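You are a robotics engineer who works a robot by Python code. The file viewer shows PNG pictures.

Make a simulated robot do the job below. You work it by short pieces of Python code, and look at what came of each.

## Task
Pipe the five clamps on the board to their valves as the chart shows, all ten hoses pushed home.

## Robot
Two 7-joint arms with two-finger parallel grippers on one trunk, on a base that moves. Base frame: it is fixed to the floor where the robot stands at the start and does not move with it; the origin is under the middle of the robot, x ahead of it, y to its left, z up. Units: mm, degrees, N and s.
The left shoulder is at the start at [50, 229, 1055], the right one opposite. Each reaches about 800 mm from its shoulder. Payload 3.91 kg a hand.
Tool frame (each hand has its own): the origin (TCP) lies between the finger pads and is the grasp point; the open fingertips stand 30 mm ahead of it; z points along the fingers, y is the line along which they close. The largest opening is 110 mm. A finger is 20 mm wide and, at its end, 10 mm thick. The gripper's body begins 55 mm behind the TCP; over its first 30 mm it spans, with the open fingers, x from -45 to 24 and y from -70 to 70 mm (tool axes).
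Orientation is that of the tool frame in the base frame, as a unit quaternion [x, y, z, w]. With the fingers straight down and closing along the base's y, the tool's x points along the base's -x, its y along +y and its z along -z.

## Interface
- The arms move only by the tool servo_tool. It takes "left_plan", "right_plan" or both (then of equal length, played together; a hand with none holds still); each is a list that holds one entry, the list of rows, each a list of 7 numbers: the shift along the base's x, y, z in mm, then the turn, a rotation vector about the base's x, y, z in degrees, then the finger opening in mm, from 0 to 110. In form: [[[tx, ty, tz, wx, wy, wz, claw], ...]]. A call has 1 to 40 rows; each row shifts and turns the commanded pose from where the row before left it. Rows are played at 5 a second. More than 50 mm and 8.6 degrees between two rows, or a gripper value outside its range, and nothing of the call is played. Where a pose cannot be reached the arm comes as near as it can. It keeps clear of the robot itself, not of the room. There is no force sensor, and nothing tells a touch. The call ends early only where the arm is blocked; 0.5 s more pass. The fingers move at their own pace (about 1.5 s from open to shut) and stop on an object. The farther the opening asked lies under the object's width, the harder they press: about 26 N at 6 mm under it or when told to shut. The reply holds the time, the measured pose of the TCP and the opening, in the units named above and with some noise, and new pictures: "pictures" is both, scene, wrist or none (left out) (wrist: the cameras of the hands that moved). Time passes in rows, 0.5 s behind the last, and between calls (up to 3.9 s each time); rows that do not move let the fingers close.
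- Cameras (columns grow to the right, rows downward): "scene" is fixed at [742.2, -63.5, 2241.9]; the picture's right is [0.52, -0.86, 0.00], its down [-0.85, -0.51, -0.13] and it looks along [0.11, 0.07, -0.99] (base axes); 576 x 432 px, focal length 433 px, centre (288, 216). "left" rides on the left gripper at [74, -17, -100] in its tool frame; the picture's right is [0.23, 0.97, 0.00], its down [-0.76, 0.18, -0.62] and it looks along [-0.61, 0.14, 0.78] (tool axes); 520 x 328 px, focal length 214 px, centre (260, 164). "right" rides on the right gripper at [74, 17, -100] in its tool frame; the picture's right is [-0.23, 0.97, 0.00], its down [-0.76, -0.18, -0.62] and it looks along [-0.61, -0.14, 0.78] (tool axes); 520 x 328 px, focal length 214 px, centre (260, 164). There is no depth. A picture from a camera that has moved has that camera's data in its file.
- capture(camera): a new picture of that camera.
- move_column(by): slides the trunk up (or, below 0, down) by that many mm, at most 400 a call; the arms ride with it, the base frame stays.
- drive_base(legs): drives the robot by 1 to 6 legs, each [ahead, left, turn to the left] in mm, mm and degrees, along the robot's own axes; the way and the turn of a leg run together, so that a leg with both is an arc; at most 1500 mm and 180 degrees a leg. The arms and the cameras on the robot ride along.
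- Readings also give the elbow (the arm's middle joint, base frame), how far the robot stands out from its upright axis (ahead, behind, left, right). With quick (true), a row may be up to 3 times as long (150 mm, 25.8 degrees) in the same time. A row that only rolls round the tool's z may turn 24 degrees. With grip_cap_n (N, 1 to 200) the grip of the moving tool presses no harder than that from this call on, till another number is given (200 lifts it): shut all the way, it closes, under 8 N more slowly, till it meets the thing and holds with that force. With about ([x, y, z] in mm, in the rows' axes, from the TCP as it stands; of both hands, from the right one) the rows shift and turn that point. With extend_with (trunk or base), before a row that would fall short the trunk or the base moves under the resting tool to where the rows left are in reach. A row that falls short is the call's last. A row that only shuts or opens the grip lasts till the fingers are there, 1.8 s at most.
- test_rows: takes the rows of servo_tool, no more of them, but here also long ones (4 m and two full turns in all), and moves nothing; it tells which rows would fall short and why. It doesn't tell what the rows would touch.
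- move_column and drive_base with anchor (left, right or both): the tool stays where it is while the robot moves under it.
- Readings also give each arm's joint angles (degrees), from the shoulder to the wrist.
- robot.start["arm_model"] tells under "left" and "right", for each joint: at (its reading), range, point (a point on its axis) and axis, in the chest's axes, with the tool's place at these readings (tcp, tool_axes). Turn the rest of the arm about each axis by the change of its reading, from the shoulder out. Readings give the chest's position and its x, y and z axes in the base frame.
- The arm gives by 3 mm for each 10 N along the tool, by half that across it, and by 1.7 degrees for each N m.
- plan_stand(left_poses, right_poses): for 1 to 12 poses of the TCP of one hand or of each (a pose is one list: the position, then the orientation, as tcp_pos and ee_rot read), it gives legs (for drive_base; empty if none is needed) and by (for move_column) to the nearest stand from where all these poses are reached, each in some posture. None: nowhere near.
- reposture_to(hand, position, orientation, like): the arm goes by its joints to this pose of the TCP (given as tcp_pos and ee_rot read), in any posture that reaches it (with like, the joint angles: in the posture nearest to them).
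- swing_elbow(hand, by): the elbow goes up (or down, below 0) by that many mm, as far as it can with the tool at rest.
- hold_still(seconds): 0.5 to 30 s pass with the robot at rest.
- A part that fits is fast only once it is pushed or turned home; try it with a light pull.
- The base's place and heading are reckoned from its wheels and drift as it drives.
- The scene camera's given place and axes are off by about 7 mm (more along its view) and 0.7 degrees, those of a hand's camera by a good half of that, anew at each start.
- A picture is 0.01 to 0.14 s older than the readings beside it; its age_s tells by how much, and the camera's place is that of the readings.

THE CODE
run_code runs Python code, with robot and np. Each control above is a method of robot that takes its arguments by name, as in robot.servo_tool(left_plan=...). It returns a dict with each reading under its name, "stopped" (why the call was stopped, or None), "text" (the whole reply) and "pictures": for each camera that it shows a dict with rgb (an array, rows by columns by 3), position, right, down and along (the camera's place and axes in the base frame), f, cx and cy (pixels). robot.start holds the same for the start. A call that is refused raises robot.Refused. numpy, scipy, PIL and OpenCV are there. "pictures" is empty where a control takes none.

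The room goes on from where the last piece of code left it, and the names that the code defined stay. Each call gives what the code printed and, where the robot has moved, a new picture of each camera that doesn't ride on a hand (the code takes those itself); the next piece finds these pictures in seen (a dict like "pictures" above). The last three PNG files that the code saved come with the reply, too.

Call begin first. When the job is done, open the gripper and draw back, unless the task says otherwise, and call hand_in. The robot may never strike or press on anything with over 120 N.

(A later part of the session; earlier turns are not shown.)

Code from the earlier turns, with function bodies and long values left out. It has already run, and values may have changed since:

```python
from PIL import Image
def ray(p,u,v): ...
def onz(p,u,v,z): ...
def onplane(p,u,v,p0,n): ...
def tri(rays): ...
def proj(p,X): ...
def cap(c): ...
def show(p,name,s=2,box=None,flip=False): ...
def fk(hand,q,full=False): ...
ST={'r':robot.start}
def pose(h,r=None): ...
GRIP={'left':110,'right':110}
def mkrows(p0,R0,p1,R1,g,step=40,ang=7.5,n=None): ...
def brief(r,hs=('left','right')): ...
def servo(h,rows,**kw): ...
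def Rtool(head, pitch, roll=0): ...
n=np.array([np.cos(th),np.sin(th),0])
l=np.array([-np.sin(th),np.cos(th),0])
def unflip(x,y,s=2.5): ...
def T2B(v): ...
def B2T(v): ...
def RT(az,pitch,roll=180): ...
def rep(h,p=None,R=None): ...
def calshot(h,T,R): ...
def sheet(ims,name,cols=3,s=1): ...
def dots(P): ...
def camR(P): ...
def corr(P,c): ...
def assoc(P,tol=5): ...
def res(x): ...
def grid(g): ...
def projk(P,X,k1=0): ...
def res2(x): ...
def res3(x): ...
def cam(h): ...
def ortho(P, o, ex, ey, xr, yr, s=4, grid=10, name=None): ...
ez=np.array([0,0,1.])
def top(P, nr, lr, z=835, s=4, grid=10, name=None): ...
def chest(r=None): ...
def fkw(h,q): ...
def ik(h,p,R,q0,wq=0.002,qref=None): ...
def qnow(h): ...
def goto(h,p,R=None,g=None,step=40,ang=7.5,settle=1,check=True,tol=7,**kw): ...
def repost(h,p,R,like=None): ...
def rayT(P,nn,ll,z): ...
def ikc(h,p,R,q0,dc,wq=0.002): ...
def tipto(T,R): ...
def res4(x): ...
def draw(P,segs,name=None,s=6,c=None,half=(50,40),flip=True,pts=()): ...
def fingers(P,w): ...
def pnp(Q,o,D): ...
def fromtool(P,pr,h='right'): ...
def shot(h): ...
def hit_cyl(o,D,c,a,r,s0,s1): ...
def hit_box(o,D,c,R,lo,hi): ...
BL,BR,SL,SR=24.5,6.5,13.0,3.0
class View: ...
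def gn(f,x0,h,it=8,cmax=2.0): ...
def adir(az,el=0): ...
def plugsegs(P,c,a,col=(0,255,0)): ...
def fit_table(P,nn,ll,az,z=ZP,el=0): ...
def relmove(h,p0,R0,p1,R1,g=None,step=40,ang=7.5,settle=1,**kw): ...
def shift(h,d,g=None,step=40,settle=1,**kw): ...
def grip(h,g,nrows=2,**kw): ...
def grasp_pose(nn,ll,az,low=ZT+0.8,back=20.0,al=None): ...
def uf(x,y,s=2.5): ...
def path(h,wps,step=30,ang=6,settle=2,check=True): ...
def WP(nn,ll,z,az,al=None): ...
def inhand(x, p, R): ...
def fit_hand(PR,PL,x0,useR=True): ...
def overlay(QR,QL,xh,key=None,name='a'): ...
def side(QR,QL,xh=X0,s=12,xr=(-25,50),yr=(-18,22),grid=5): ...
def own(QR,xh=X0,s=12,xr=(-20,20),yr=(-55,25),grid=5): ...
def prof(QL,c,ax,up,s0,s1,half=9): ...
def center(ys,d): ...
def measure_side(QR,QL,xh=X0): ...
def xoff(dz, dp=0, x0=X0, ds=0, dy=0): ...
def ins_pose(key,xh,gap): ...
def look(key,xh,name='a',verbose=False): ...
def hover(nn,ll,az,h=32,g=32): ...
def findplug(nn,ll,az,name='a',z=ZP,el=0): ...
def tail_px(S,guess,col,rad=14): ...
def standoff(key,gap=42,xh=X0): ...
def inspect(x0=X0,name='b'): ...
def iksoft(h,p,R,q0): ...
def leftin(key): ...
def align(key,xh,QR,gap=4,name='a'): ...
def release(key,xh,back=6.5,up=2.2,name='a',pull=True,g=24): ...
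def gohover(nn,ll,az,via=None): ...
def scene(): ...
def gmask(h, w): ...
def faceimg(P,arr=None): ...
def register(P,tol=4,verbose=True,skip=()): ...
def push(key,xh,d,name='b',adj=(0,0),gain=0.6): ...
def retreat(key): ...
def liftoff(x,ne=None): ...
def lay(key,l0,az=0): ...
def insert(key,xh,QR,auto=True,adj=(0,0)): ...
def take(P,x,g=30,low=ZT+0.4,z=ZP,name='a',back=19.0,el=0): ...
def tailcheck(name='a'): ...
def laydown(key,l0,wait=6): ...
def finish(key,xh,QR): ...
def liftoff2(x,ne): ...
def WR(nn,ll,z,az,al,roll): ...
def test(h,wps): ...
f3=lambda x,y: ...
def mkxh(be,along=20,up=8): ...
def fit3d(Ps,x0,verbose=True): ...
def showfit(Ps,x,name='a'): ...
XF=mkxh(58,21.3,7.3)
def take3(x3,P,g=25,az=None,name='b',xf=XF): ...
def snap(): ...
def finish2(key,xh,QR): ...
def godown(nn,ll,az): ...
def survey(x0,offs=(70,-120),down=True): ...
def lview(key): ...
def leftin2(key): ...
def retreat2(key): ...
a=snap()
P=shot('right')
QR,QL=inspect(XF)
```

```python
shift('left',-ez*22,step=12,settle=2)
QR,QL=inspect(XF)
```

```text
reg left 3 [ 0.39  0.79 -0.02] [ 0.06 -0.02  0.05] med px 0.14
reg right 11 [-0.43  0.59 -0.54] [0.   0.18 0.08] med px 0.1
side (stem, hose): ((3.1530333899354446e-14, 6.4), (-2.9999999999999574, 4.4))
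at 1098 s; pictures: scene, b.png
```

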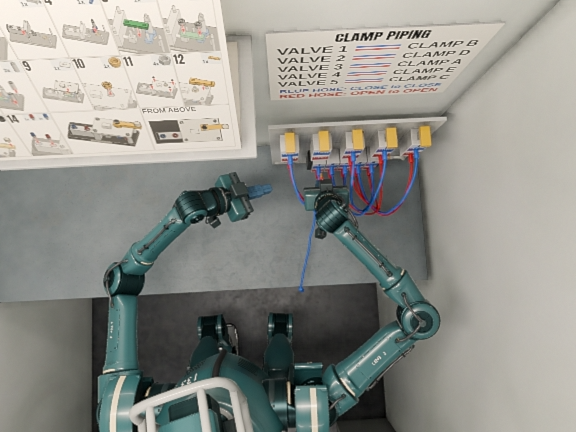

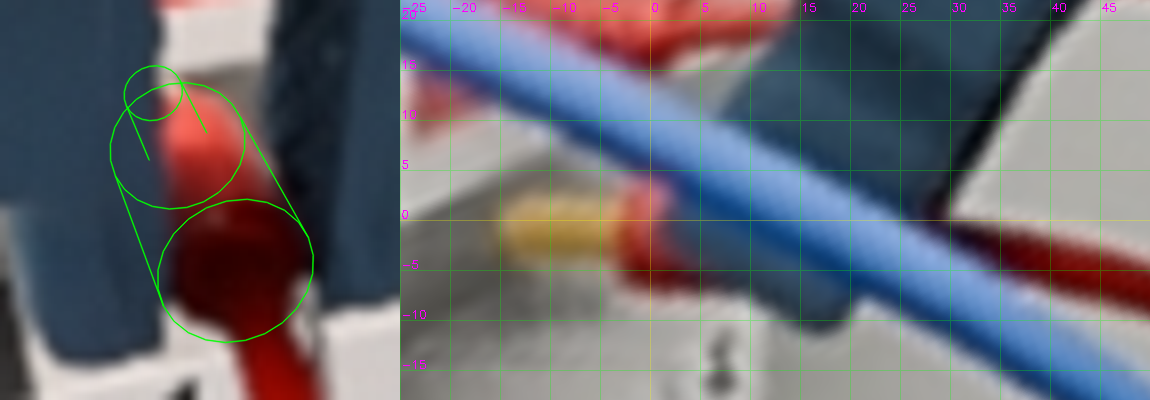

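```python
finish2('Br',xoff(-0.4,dp=0.8,ds=0.3,x0=XF),QR)
```

```text
Br tip rel port: depth -2.6 left 0.7 up 1.0 axis yaw -0.2 pitch 0.1
Br tip rel port: depth -2.7 left -0.4 up 0.1 axis yaw -0.2 pitch 0.1
Br tip rel port: depth 2.6 left -0.0 up -0.2 axis yaw -0.2 pitch -0.0
Br tip rel port: depth 12.4 left 0.1 up -0.2 axis yaw -0.2 pitch -0.4
Br tip rel port: depth 12.6 left 0.1 up -0.3 axis yaw -0.3 pitch 0.1
Br tip rel port: depth 12.5 left 0.1 up -0.2 axis yaw -0.2 pitch 0.4
True
left T[ 689.8 -288.4 1087.9] w 0.0 q [42.9, 32.7, -36.4, 109.9, 91.6, -52.8, -20.9] elT [467.  84. 996.] err [-0.2  1.6 -2.1] rot [0.2 0.  0.2]
right T[ 642.3 -576.2 1234.3] w 23.6 q [129.4, 65.4, -91.1, 119.9, 92.6, -91.4, 54.0] elT [ 382. -807. 1272.] err [-0.5  1.5 -0.3] rot [-0.4 -0.4 -0.1]
at 1117 s; pictures: scene, seat.png, b.png
```

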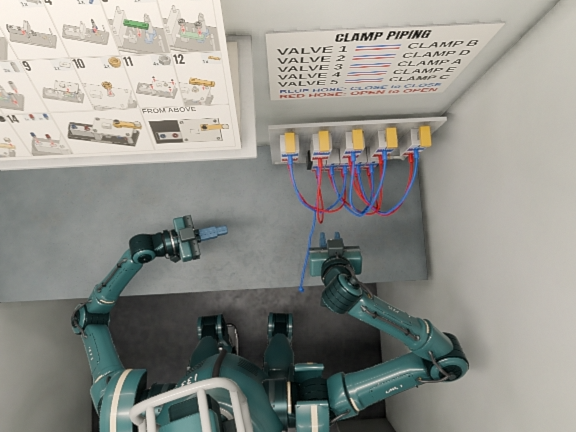

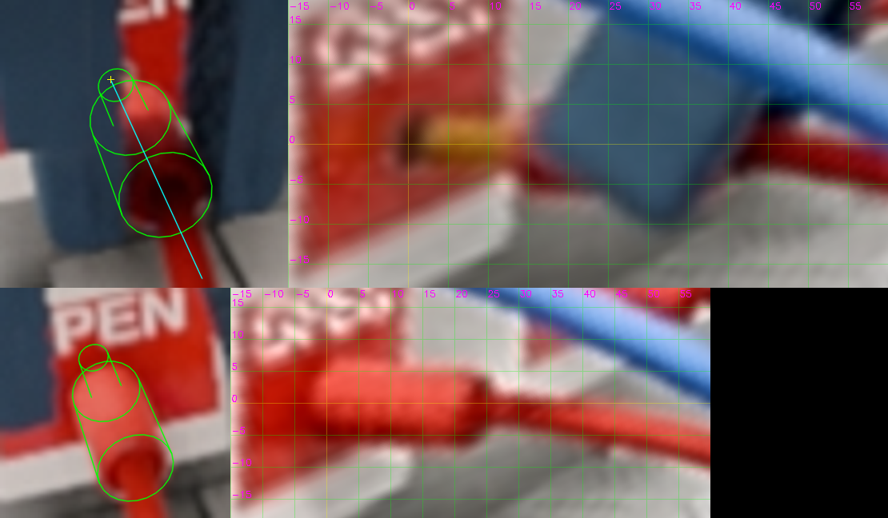

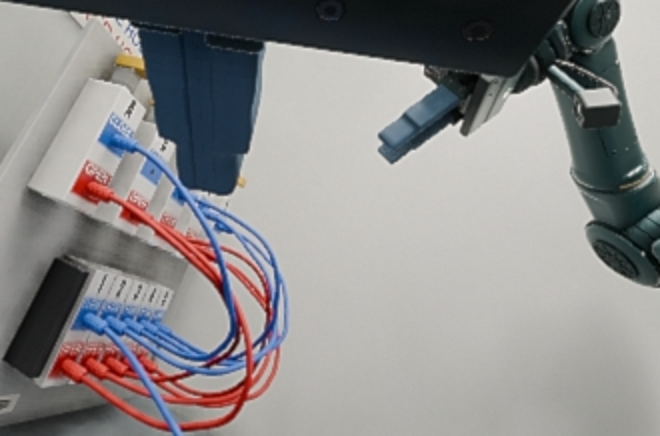

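```python
GRIP['right']=34
godown(490,-515,175)
Ps=[shot('right')]
lat=np.cross(ez,-adir(175))
for o in (70,-140):
    shift('right',lat*o,step=25,settle=2);Ps.append(shot('right'))
shift('right',lat*70,step=25,settle=2)
c0=T2B([517,-512,835])
ims=[draw(P,[],None,5,c=proj(P,c0),half=(42,42)) for P in Ps]
sheet(ims,'a',3)
top(Ps[0],(460,580),(-580,-460),z=855,s=6,grid=10,name='b')
for P in Ps: print(B2T(P['position']))
```

```text
right T[ 494.9 -517.3  910. ] w 33.6 q [90.5, 61.1, -111.0, 135.9, 83.3, -77.2, -100.7] elT [ 431. -794. 1176.] err [ 0.8 -2.   0.3] rot [-0.1  0.1 -0.1]
[ 579.45 -544.6  1002.55]
[ 585.35 -475.31 1003.35]
[ 573.62 -612.41 1004.9 ]
at 1126 s; pictures: scene, a.png, b.png
```

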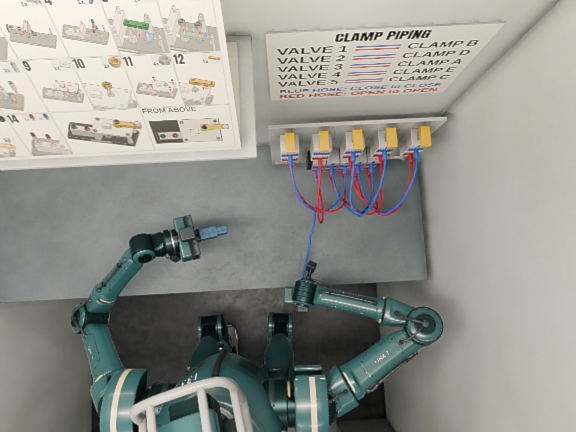

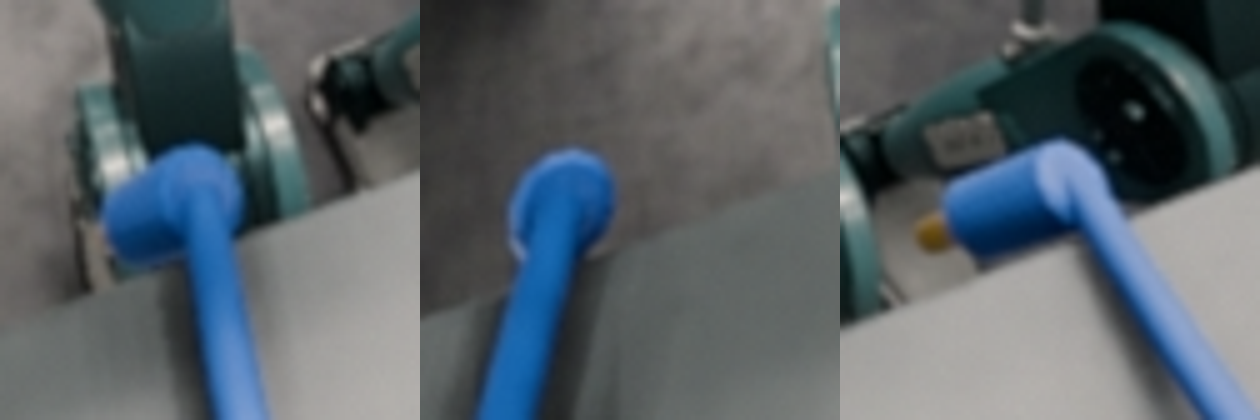

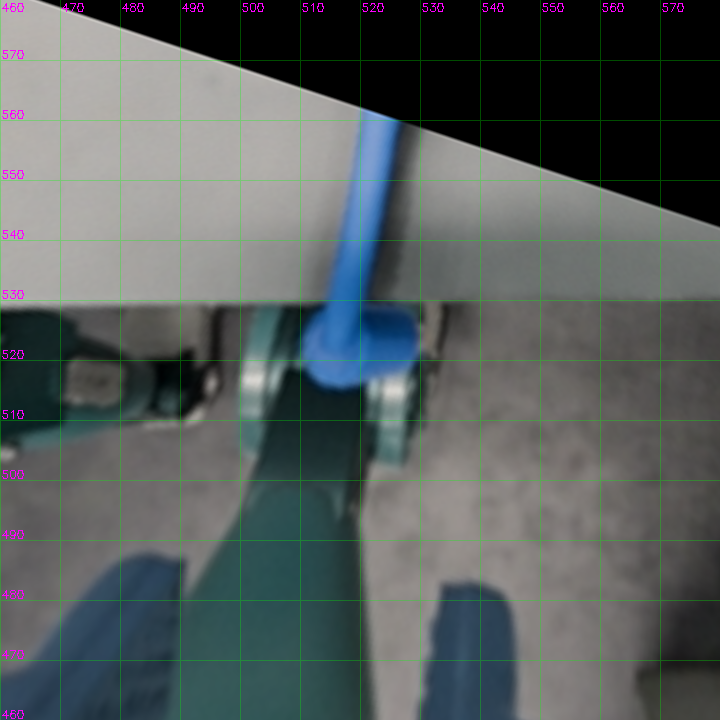

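```python
xb=fit3d(Ps,[511.7,-522,831,212,-63]);xb=fit3d(Ps,xb);showfit(Ps,xb)
print('rear',B2T(T2B(xb[:3])-adir(xb[3],xb[4])*BL))
GRIP['right']=30
path('right',[WP(508,-519,872,178,88)],step=15)
P=shot('right');print(B2T(P['tp']+30*P['tR'][:,2]))
show(P,'b',3,box=(170,20,370,190))
```

```text
fit3d [ 514.18 -522.2   832.4   217.91  -64.99] 0.75
fit3d [ 514.09 -522.22  832.5   218.01  -64.63] 0.72
rear [ 522.37 -515.76  854.64]
right T[ 509.2 -518.2  901.3] w 30.4 q [89.4, 61.2, -110.4, 136.8, 76.0, -76.5, -101.5] elT [ 431. -797. 1170.] err [ 0.2  0.8 -0.7] rot [-0.  -0.3  0.2]
[ 507.61 -517.91  871.46]
at 1127 s; pictures: scene, a.png, b.png
```

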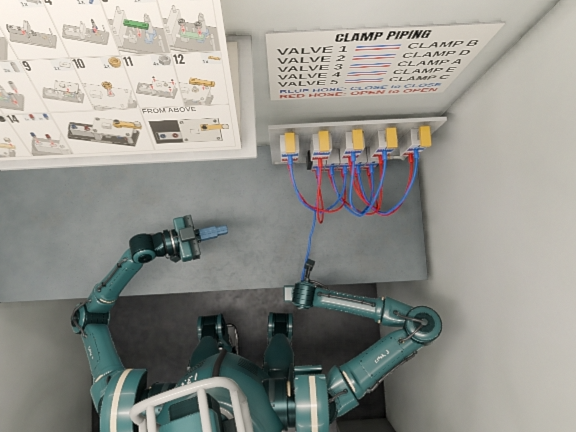

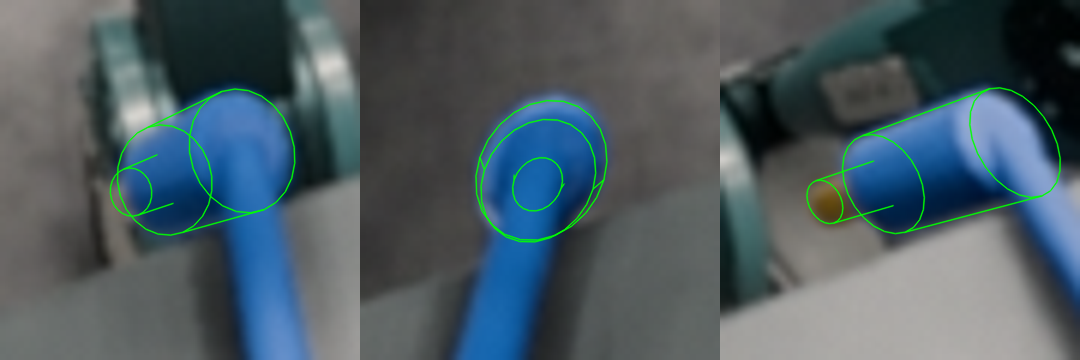

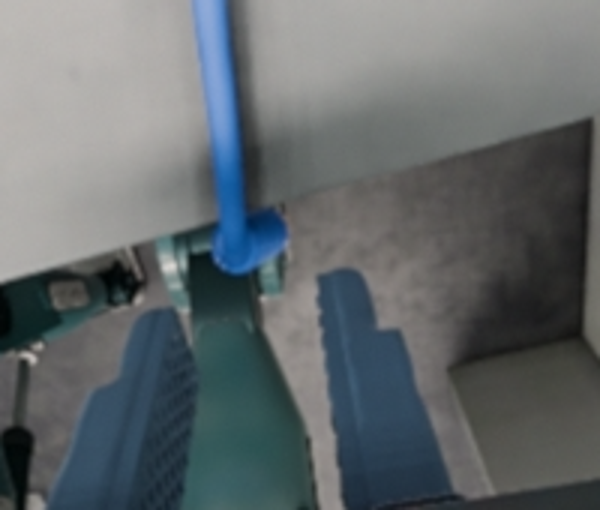

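```python
shift('right',T2B([5,-1,-14]),step=8,settle=1)
P=shot('right');t=B2T(P['tp']+30*P['tR'][:,2]);print(t)
shift('right',T2B([512.5-t[0],0,840-t[2]]),step=6,settle=1)
P0=shot('right');print(B2T(P0['tp']+30*P0['tR'][:,2]))
shift('right',T2B([-1,-30,0]),step=4,settle=1)
P1=shot('right');print(B2T(P1['tp']+30*P1['tR'][:,2]))
sheet([P0['rgb'][20:200,150:360],P1['rgb'][20:200,150:360]],'a',2,3)
```

```text
[ 513.5  -520.32  855.45]
[ 512.34 -519.49  839.78]
[ 510.66 -550.3   839.91]
at 1131 s; pictures: scene, a.png
```

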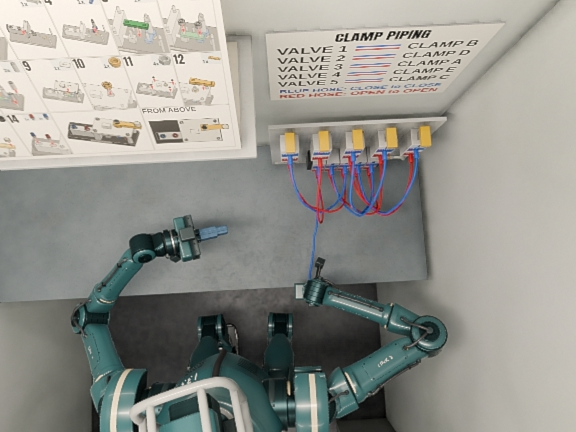

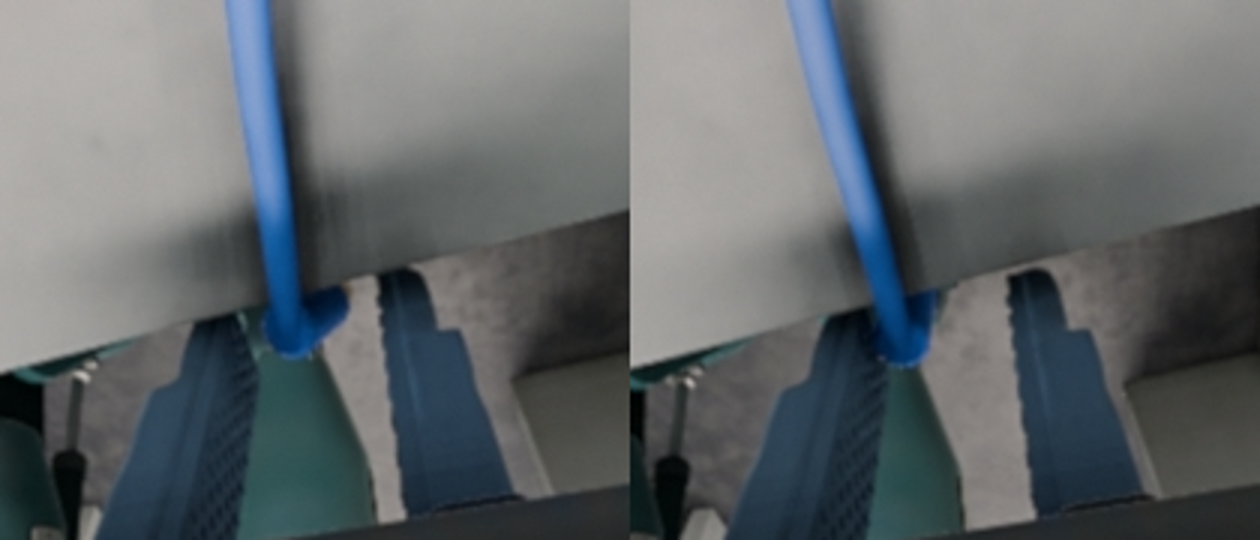

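```python
shift('right',T2B([-2,-32,0]),step=4,settle=1)
P0=shot('right')
shift('right',T2B([0,9,0]),step=3,settle=1)
P1=shot('right');print(B2T(P1['tp']+30*P1['tR'][:,2]))
sheet([P0['rgb'][20:200,150:360],P1['rgb'][20:200,150:360]],'b',2,2.5)
shift('right',T2B([-2,0,28]),step=8,settle=0)
GRIP['right']=34
path('right',[WP(485,-570,882,178,84)],step=15)
Ps=[shot('right')]
lat=np.cross(ez,-adir(178))
for o in (80,-150):
    shift('right',lat*o,step=25,settle=2);Ps.append(shot('right'))
shift('right',lat*70,step=25,settle=2)
c0=T2B([512,-570,840])
sheet([draw(P,[],None,5,c=proj(P,c0),half=(42,42)) for P in Ps],'a',3)
top(Ps[0],(470,570),(-620,-520),z=853,s=6,grid=10,name='c');
```

```text
[ 509.03 -572.95  840.44]
right T[ 487.1 -571.6  910.6] w 33.6 q [91.5, 74.6, -110.9, 138.2, 81.3, -79.5, -114.5] elT [ 364. -822. 1174.] err [-1.  -1.5 -1.2] rot [-0.1  0.4  0.2]
at 1142 s; pictures: scene, b.png, a.png, c.png
```

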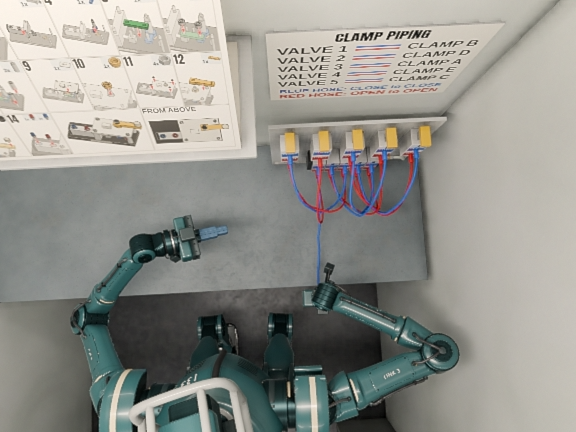

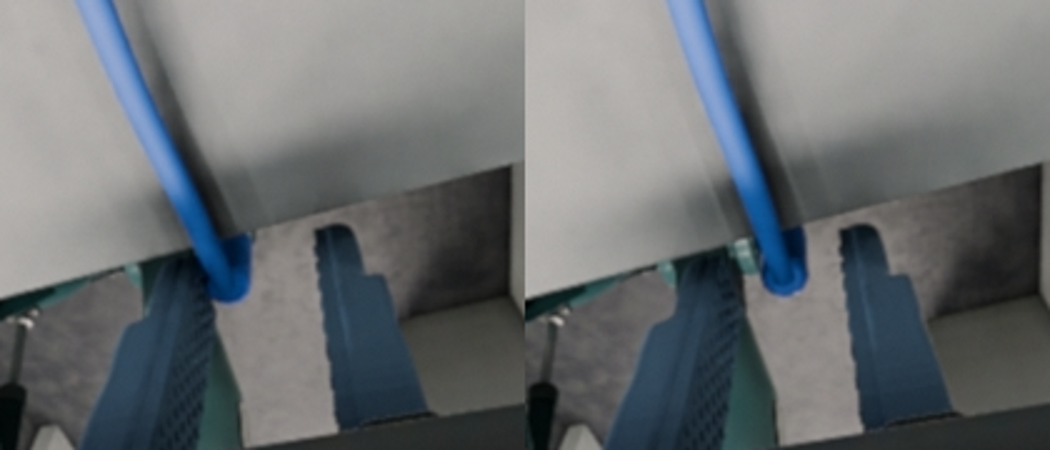

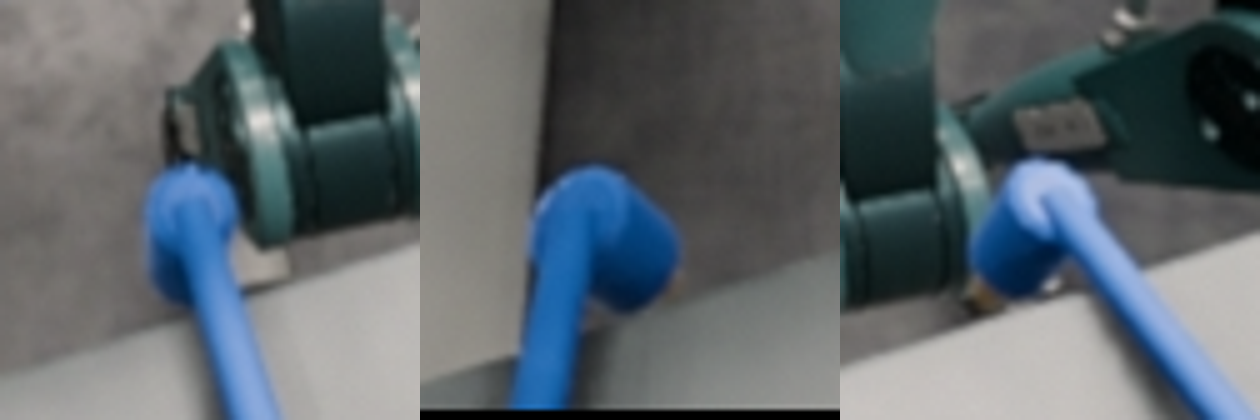

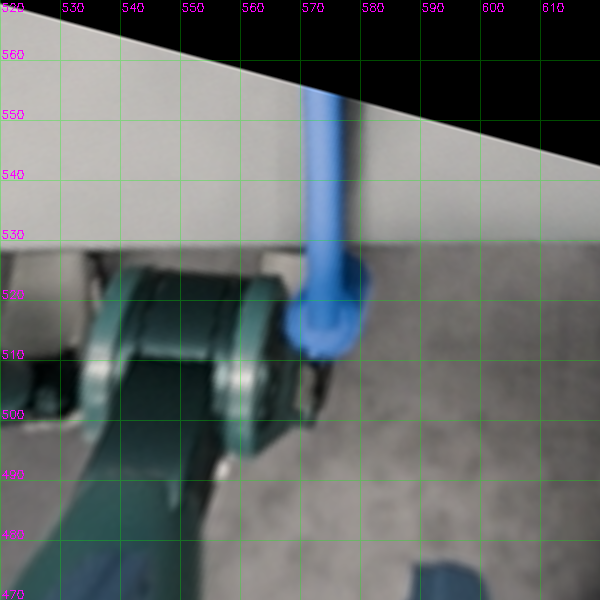

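```python
def fitv(Ps,x0):
    x=np.array(x0,float) # rear n,l,z, tilt n, tilt l (deg)
    def ca(x):
        a=T2B([np.tan(np.radians(x[3])),np.tan(np.radians(x[4])),-1]);a/=np.linalg.norm(a)
        return T2B(x[:3])+a*BL,a
    for marg,bl in ((9,1.8),(4,0.9),(4,0.9)):
        vs=[View(P,*ca(x),bl,marg=marg,srange=(-30,14)) for P in Ps]
        f=lambda x:np.concatenate([v.res(*ca(x)) for v in vs]+[[(x[2]-x0[2])/2]])
        x,c=gn(f,x,[.4,.4,.4,1.2,1.2])
    print(x,c)
    return x,*ca(x)
xv,cb,ab=fitv(Ps,[516,-573,853,-5,2])
sheet([draw(P,plugsegs(P,cb,ab),None,7,half=(30,30)) for P in Ps],'a',3)
print(B2T(cb),B2T(ab))
# table edge from the three views
```

```text
[ 514.58 -573.51  850.45   -0.94   -0.06] 0.9376334724418255
[ 514.17 -573.53  825.95] [-0.02 -0.   -1.  ]
at 1142 s; pictures: a.png
```

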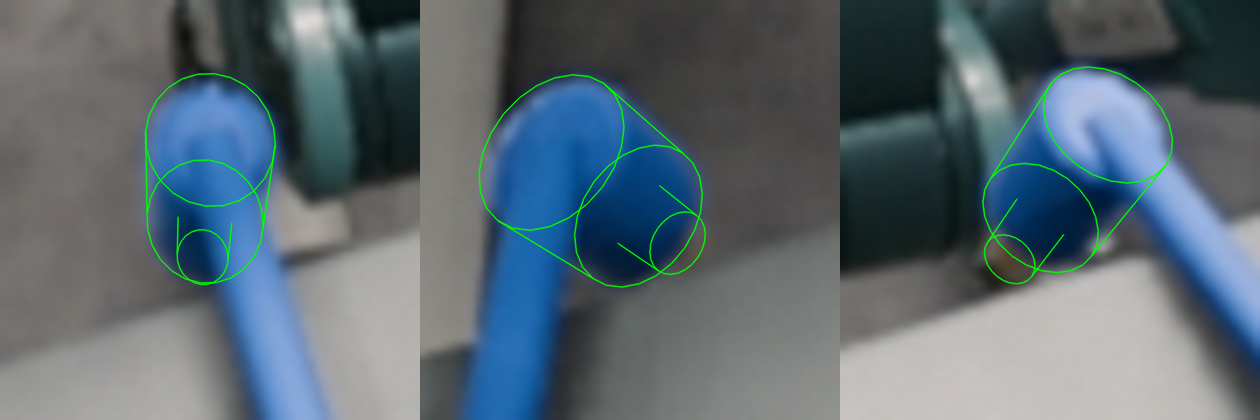

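```python
cb=T2B([514.8,-573.5,826.8])
p0,R0=pose('right')
for az in (180,170,160,190):
  for pit in (120,135,148):
    R=RT(az,pit);p=cb-R@XF[:3]
    rows=mkrows(p0,R0,p-T2B([15,0,-25]),R,24,30,6)+mkrows(p-T2B([15,0,-25]),R,p,R,24,30,6)
    t=robot.test_rows(right_plan=[rows[:40]])['text']
    print(az,pit,len(rows),t[:330].replace('\n',' '))
```

```text
180 120 8 right hand would fall short: row 3, 4, 5, 6, 7 (row 3: joint 4 at its end (1 is at the shoulder); short by 3.0 mm and 5.0 degrees; the last pose is in reach with the trunk moved by 50.0 mm; with extend_with the robot looks for a place from which the rows are in reach)
180 135 10 right hand would fall short: row 3, 4, 5, 6, 7, 8, 9 (row 3: joint 4 at its end (1 is at the shoulder); short by 3.0 mm and 5.0 degrees; the last pose is in reach with the trunk moved by 50.0 mm; with extend_with the robot looks for a place from which the rows are in reach)
180 148 12 right hand would fall short: row 3, 4, 5, 6, 7, 8, 9, 10, 11 (row 3: joint 4 at its end (1 is at the shoulder); short by 3.0 mm and 6.0 degrees; another posture of the arm reaches the last pose; with extend_with the robot looks for a place from which the rows are in reach)
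170 120 8 right hand would fall short: row 3, 4, 5, 6, 7 (row 3: joint 4 at its end (1 is at the shoulder); short by 3.0 mm and 5.0 degrees; the last pose is in reach with the trunk moved by 50.0 mm; with extend_with the robot looks for a place from which the rows are in reach)
170 135 10 right hand would fall short: row 3, 4, 5, 6, 7, 8, 9 (row 3: joint 4 at its end (1 is at the shoulder); short by 3.0 mm and 5.0 degrees; the last pose is in reach with the trunk moved by 50.0 mm; with extend_with the robot looks for a place from which the rows are in reach)
170 148 12 right hand would fall short: row 3, 4, 5, 6, 7, 8, 9, 10, 11 (row 3: joint 4 at its end (1 is at the shoulder); short by 3.0 mm and 6.0 degrees; another posture of the arm reaches the last pose; with extend_with the robot looks for a place from which the rows are in reach)
160 120 8 right hand would fall short: row 3, 4, 5, 6, 7 (row 3: joint 4 at its end (1 is at the shoulder); short by 3.0 mm and 6.0 degrees; the last pose is in reach with the trunk moved by 50.0 mm; with extend_with the robot looks for a place from which the rows are in reach)
160 135 11 right hand would fall short: row 3, 4, 5, 6, 7, 8, 9, 10 (row 3: joint 4 at its end (1 is at the shoulder); short by 4.0 mm and 6.0 degrees; the last pose is in reach with the trunk moved by 50.0 mm; with extend_with the robot looks for a place from which the rows are in reach)
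160 148 13 right hand would fall short: row 3, 4, 5, 6, 7, 8, 9, 10, 11, 12 (row 3: joint 4 at its end (1 is at the shoulder); short by 3.0 mm and 5.0 degrees; another posture of the arm reaches the last pose; with extend_with the robot looks for a place from which the rows are in reach)
190 120 8 right hand would fall short: row 3, 4, 5, 6, 7 (row 3: joint 4 at its end (1 is at the shoulder); short by 3.0 mm and 5.0 degrees; the last pose is in reach with the trunk moved by 50.0 mm; with extend_with the robot looks for a place from which the rows are in reach)
190 135 10 right hand would fall short: row 3, 4, 5, 6, 7, 8, 9 (row 3: joint 4 at its end (1 is at the shoulder); short by 3.0 mm and 6.0 degrees; the last pose is in reach with the trunk moved by 50.0 mm; with extend_with the robot looks for a place from which the rows are in reach)
190 148 12 right hand would fall short: row 3, 4, 5, 6, 7, 8, 9, 10, 11 (row 3: joint 4 at its end (1 is at the shoulder); short by 3.0 mm and 6.0 degrees; another posture of the arm reaches the last pose; with extend_with the robot looks for a place from which the rows are in reach)
at 1142 s; pictures: scene
```

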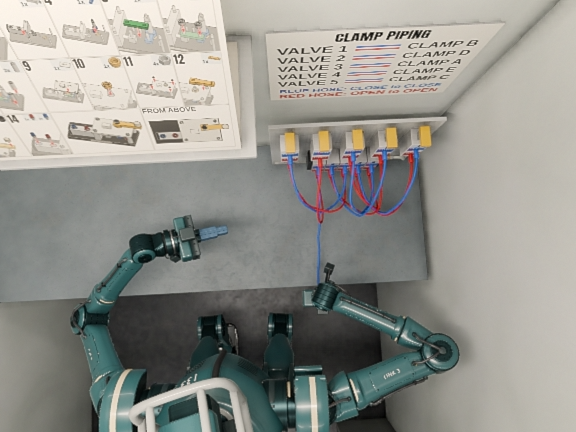

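```python
r=robot.move_column(by=90);print(r['text'][:900]);print(r['stopped'])
```

```text
time_s: 1143.3
left_tcp_pos: [733.5, 142.0, 1177.5]
left_ee_rot: [0.234, 0.759, -0.276, 0.541]
left_width: 0.0
left_joint angles: [43.3, 32.8, -36.8, 109.8, 91.7, -52.6, -20.7]
left_elbow: [343.0, 328.1, 1085.3]
right_tcp_pos: [723.4, -206.3, 999.9]
right_ee_rot: [0.96, 0.274, -0.053, 0.016]
right_width: 33.6
right_joint angles: [91.1, 74.5, -110.9, 137.9, 81.0, -79.3, -114.8]
right_elbow: [764.2, -486.5, 1265.1]
trunk travel left (down, up): [-489.0, 14.0]
robot x, y, heading: [353.2, -127.4, 33.1]
stands out: [517.0, 295.0, 459.0, 586.0]
chest position: [350.8, -129.5, 1269.6]
chest axes: [[0.8368, 0.5475, -0.0002], [-0.5475, 0.8368, 0.0001], [0.0002, 0.0001, 1.0]]
None
at 1143 s; pictures: scene
```

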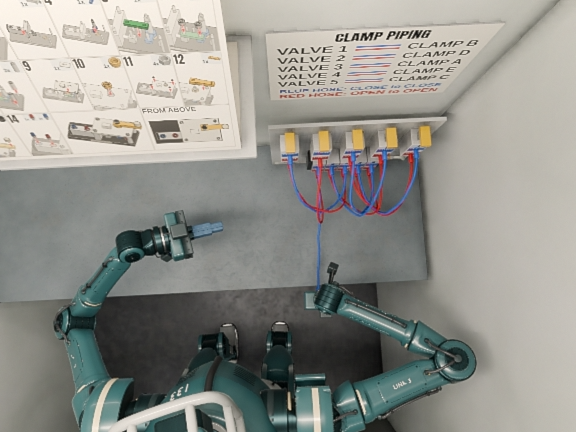

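```python
ST['r']=r
p0,R0=pose('right')
def trypath(wps,g=24,step=30,ang=6):
    p,R=pose('right');rows=[]
    for p1,R1 in wps:
        rows+=mkrows(p,R,p1,R1,g,step,ang);p,R=p1,R1
    return len(rows),robot.test_rows(right_plan=[rows[:40]])['text'][:420].replace('\n',' ')
for az in (180,170,160,190):
  for pit in (135,148):
    R=RT(az,pit);p=cb-R@XF[:3]
    print(az,pit,trypath([WP(490,-573,890,az,84),(p-T2B([15,0,-20]),R),(p,R)]))
```

```text
180 135 (13, 'every row is in reach')
180 148 (15, 'every row is in reach')
170 135 (13, 'every row is in reach')
170 148 (15, 'every row is in reach')
160 135 (14, 'every row is in reach')
160 148 (16, 'every row is in reach')
190 135 (13, 'every row is in reach')
190 148 (15, 'every row is in reach')
at 1143 s; pictures: scene
```

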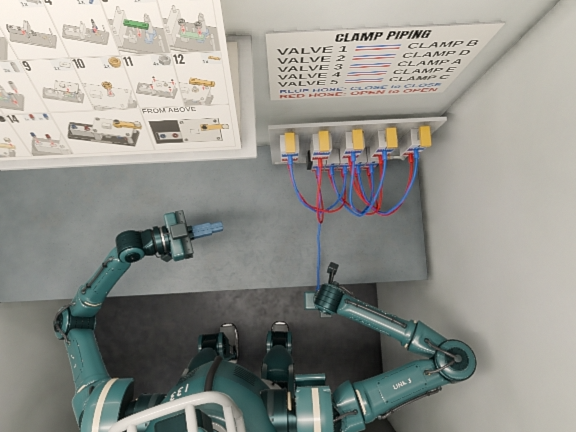

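```python
GRIP['right']=30
Rg=RT(180,148);pg=cb-Rg@XF[:3]
path('right',[WP(485,-573,900,180,90),(pg-T2B([38,0,-12]),Rg)],step=25,ang=6)
Ps2=[shot('right')]
for o in (60,-120):
    shift('right',l*o,step=25,settle=2);Ps2.append(shot('right'))
shift('right',l*60,step=25,settle=2)
xv2,cb2,ab2=fitv(Ps2,[514.8,-573.5,851,-1,0])
sheet([draw(P,plugsegs(P,cb2,ab2),None,6,c=proj(P,cb2-ab2*6),half=(35,40)) for P in Ps2],'a',3)
print(B2T(cb2),B2T(ab2))
Image.fromarray(Ps2[0]['rgb']).resize((1040,656),Image.BICUBIC).save('b.png')
```

```text
right T[ 453.8 -572.7  868.4] w 30.6 q [35.3, 66.7, -124.6, 128.4, -54.5, -81.2, -56.7] elT [ 336. -810. 1143.] err [0.4 0.8 0.9] rot [ 0.1 -0.5  0.1]
[ 513.21 -573.1   850.88    2.22    0.29] 0.6634211458276389
[ 514.16 -572.98  826.39] [ 0.04  0.   -1.  ]
at 1150 s; pictures: scene, a.png, b.png
```

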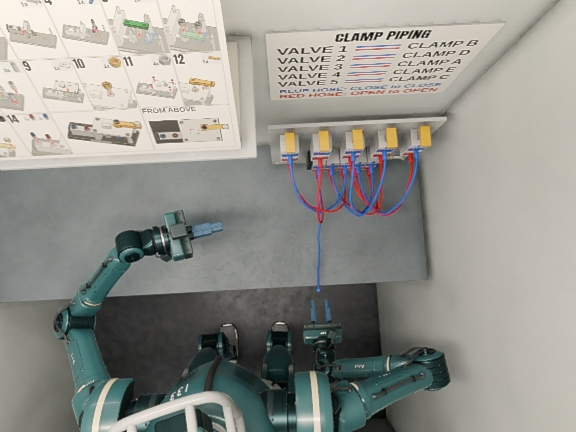

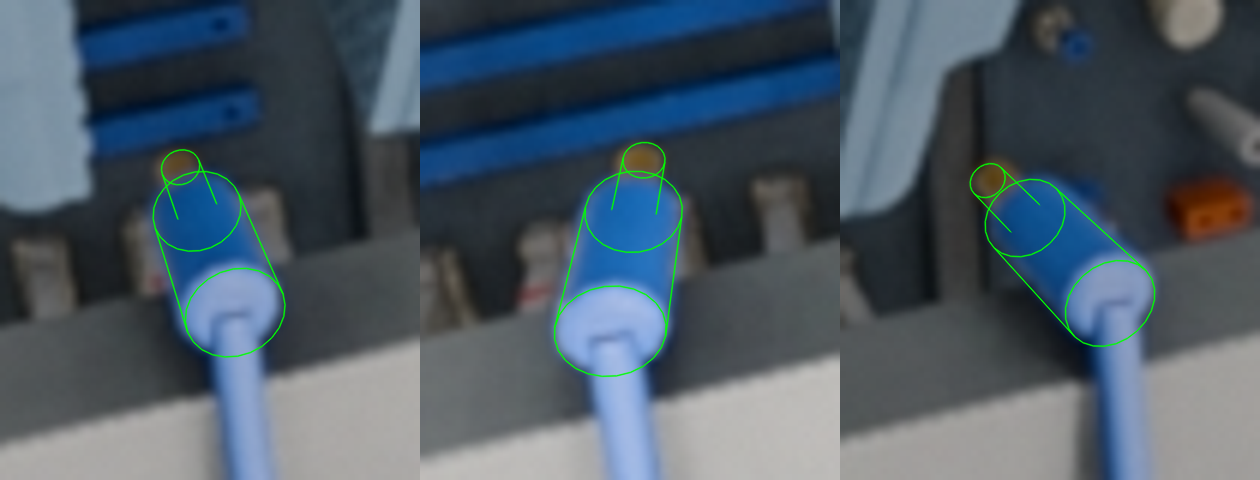

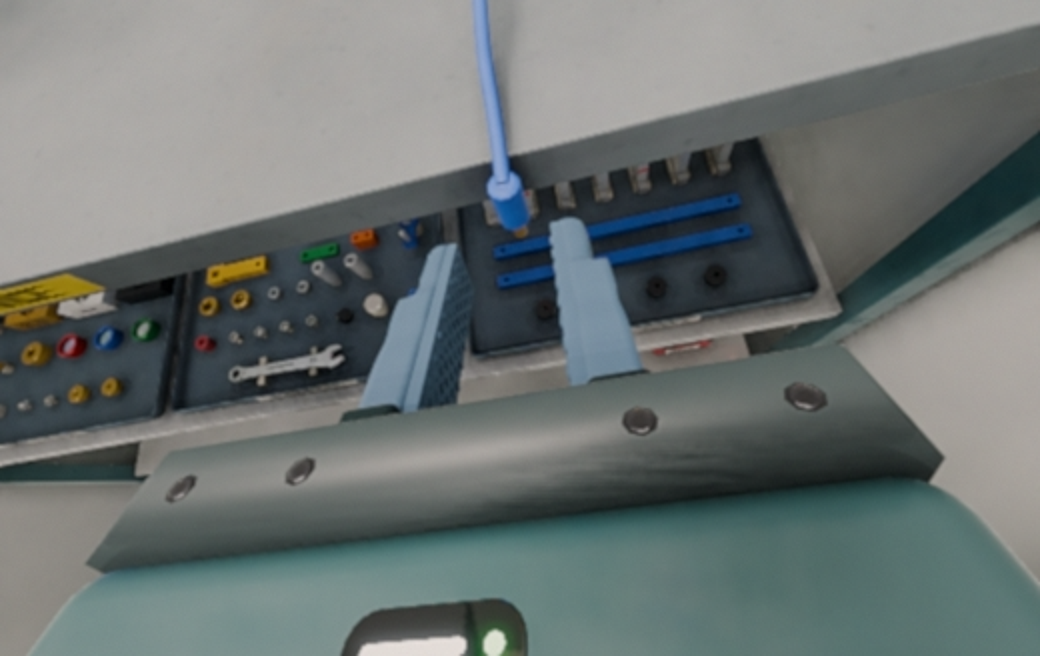

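```python
cb=T2B([514.0,-573.2,826.5]);ab=T2B([0,0,-1.0])
pg=cb-Rg@XF[:3]
P=shot('right');relmove('right',P['tp'],P['tR'],pg-n*16,Rg,g=24,step=10,settle=2)
P=shot('right');print(B2T(P['tp']-pg))
relmove('right',P['tp'],P['tR'],pg-n*3,Rg,step=5,settle=2)
P=shot('right');e=P['tp']-pg;print(B2T(e))
shift('right',-e*0.8,settle=2)
P=shot('right');print(B2T(P['tp']-pg))
c,a=inhand(XF,P['tp'],P['tR'])
Image.fromarray(draw(P,plugsegs(P,c,a),None,7,c=proj(P,c-a*18),half=(50,45))).save('a.png')
```

```text
[-16.22   0.33   0.34]
[-4.26  0.06  0.25]
[-0.58 -0.22 -0.42]
at 1153 s; pictures: scene, a.png
```

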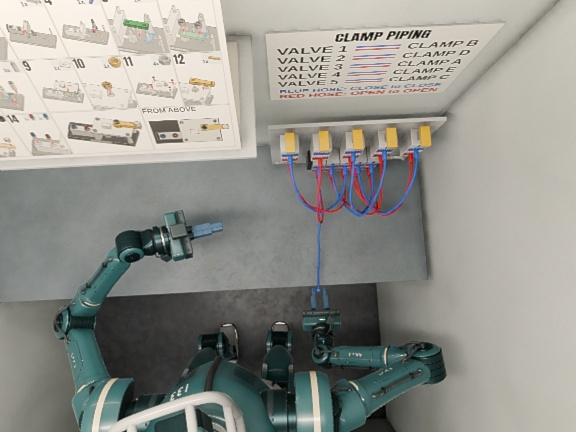

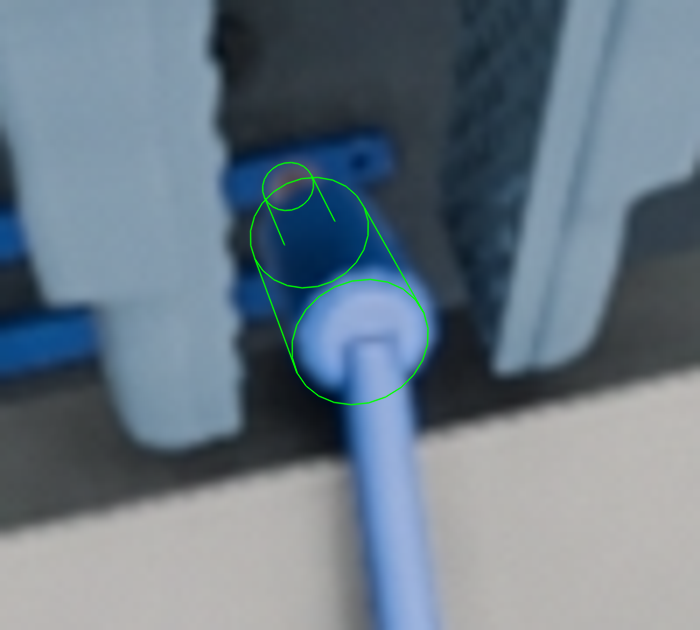

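```python
grip('right',0,2);print('width',ST['r']['right_width'])
shift('right',ez*12,step=4,settle=0);shift('right',ez*28+n*4,step=10)
P=shot('right');c,a=inhand(XF,P['tp'],P['tR'])
Image.fromarray(draw(P,plugsegs(P,c,a),None,7,c=proj(P,c-a*18),half=(50,45))).save('a.png')
def rearpose(T,az,pit):
    R=RT(az,pit);c0,a0=inhand(XF,np.zeros(3),R);return T2B(T)-(c0-a0*BL),R
wps=[rearpose([516,-573,900],180,130),rearpose([514,-573,905],180,105),rearpose([512,-573,905],180,80),WP(515,-580,950,175,76),WP(545,-590,1040,160,68)]
print(trypath(wps,0,20,6))
```

```text
width 11.4
(22, 'every row is in reach')
at 1156 s; pictures: scene, a.png
```

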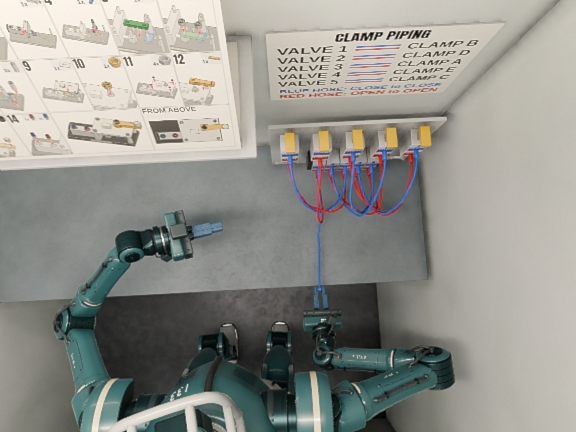

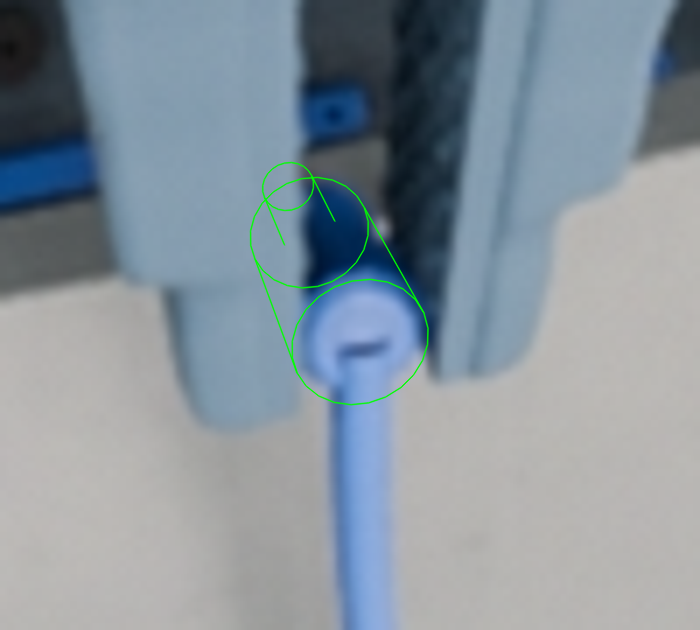

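```python
path('right',wps[:3],step=15,ang=5)
P=shot('right');c,a=inhand(XF,P['tp'],P['tR'])
i1=draw(P,plugsegs(P,c,a),None,6,c=proj(P,c-a*18),half=(50,45))
path('right',[WP(515,-565,950,175,76),WP(545,-560,1040,160,68)],step=18)
Image.fromarray(i1).save('a.png')
Image.fromarray(shot('left')['rgb'][::-1,::-1]).resize((1040,656),Image.BICUBIC).save('b.png')
```

```text
right T[ 507.1 -572.3  926.3] w 11.4 q [70.3, 67.3, -101.8, 124.7, 74.9, -75.1, -120.9] elT [ 390. -812. 1223.] err [-0.1  0.7 -2. ] rot [ 0.4 -0.   0.1]
right T[ 556.  -563.1 1068. ] w 11.4 q [87.2, 64.6, -91.2, 115.2, 107.9, -94.9, -109.4] elT [ 417. -806. 1259.] err [0.4 0.7 0.2] rot [-0.3 -0.   0. ]
at 1162 s; pictures: scene, a.png, b.png
```

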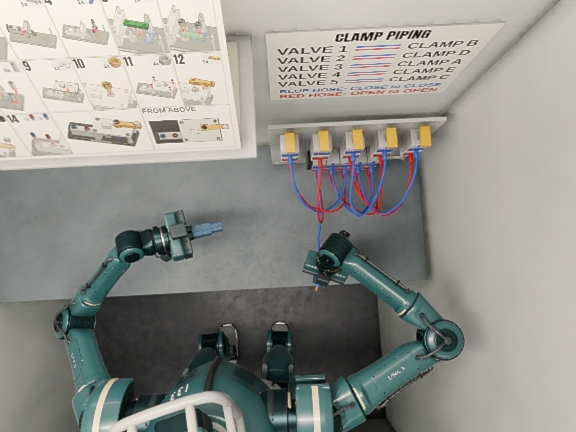

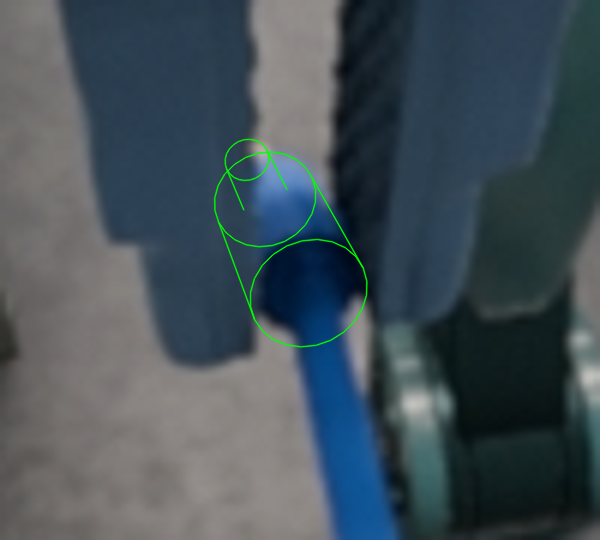

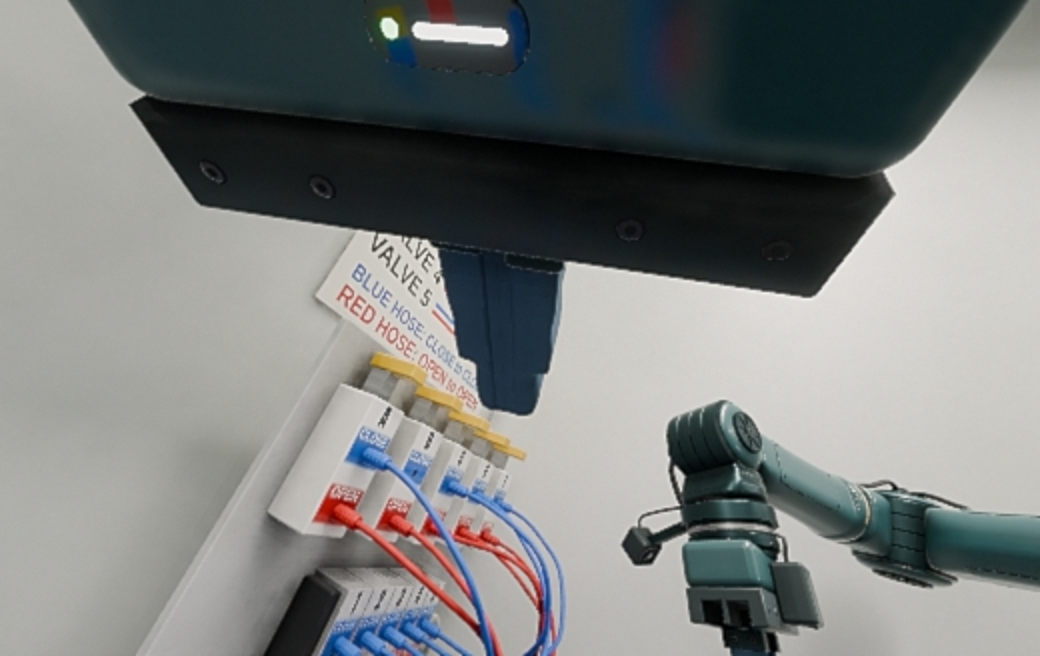

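```python
r=robot.move_column(by=-90,anchor='right');ST['r']=r;print(r['stopped'],B2T(r['right_tcp_pos']),B2T(r['left_tcp_pos']),r['right_width'])
path('right',[WP(585,-565,1090,120,58),WP(630,-570,1130,75,55)],step=18,ang=6)
Image.fromarray(snap()).resize((990,654),Image.BICUBIC).save('a.png')
```

```text
None [ 556.68 -563.34 1069.4 ] [ 689.58 -288.73 1089.4 ] 11.4
right T[ 624.7 -588.3 1153.7] w 11.4 q [103.2, 77.2, -80.5, 108.6, 123.2, -82.9, -39.2] elT [ 352. -833. 1203.] err [-0.9 -1.6 -0.9] rot [ 0.3 -0.2 -0.3]
at 1168 s; pictures: scene, a.png
```

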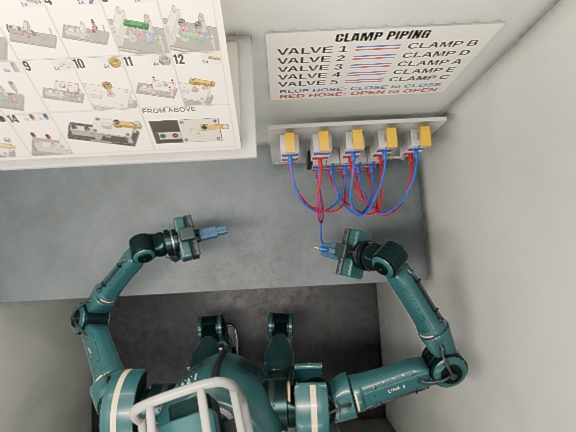

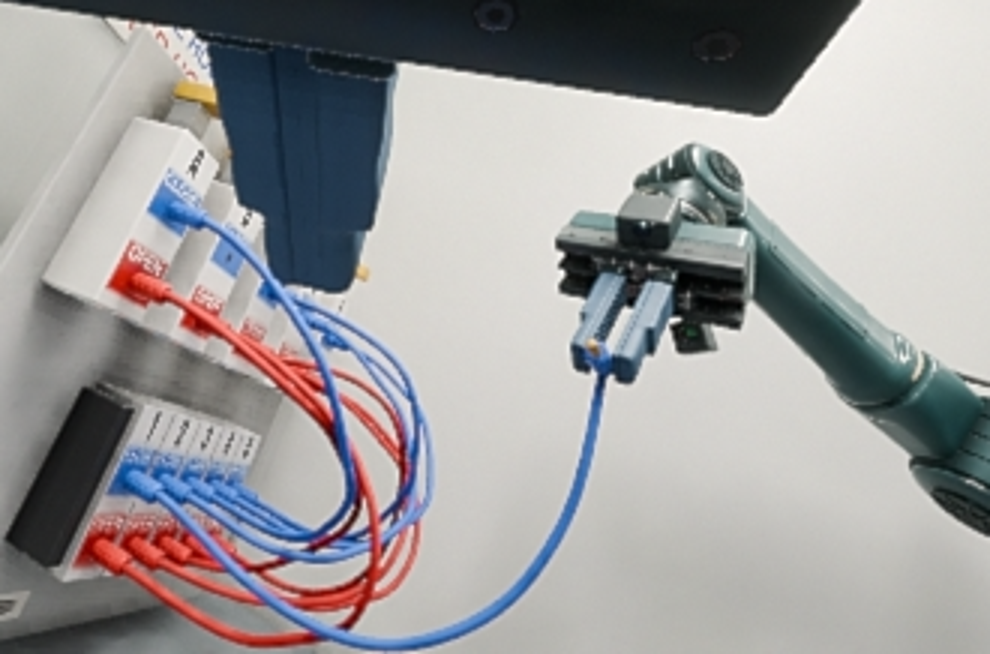

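```python
path('right',[WP(685,-575,1140,25,56),WP(745,-578,1140,0,58)],step=15,ang=6)
s1=snap()
path('right',[standoff('Bb',42,XF)],step=12)
s2=snap()
sheet([s1,s2],'a',2,2)
leftin2('Bb')
QR,QL=inspect(XF)
```

```text
right T[ 730.2 -575.2 1165.8] w 11.4 q [112.2, 58.5, -89.7, 107.3, 83.0, -83.5, 48.6] elT [ 431. -787. 1243.] err [1.1 2.8 0.4] rot [0.1 0.1 0.2]
right T[ 796.7 -580.1 1144.6] w 11.4 q [106.8, 51.1, -90.3, 92.6, 80.2, -78.1, 41.9] elT [ 470. -765. 1236.] err [-1.4 -1.6 -0.7] rot [ 0.2  0.  -0.2]
left T[ 785.  -413.5 1192.6] w 0.0 q [79.1, 6.4, -48.8, 73.9, 79.5, -66.7, -4.2] elT [ 582.  -57. 1130.] err [-0.  -0.8 -2.4] rot [ 0.2  0.2 -0.1]
reg left 7 [ 0.46  0.42 -0.02] [-0.01 -0.03  0.06] med px 0.17
reg right 13 [-0.04  0.96  0.17] [0.07 0.18 0.09] med px 0.14
side (stem, hose): ((-1.299999999999964, 4.6000000000000005), (-0.4999999999999667, 7.4))
at 1175 s; pictures: scene, a.png, b.png
```

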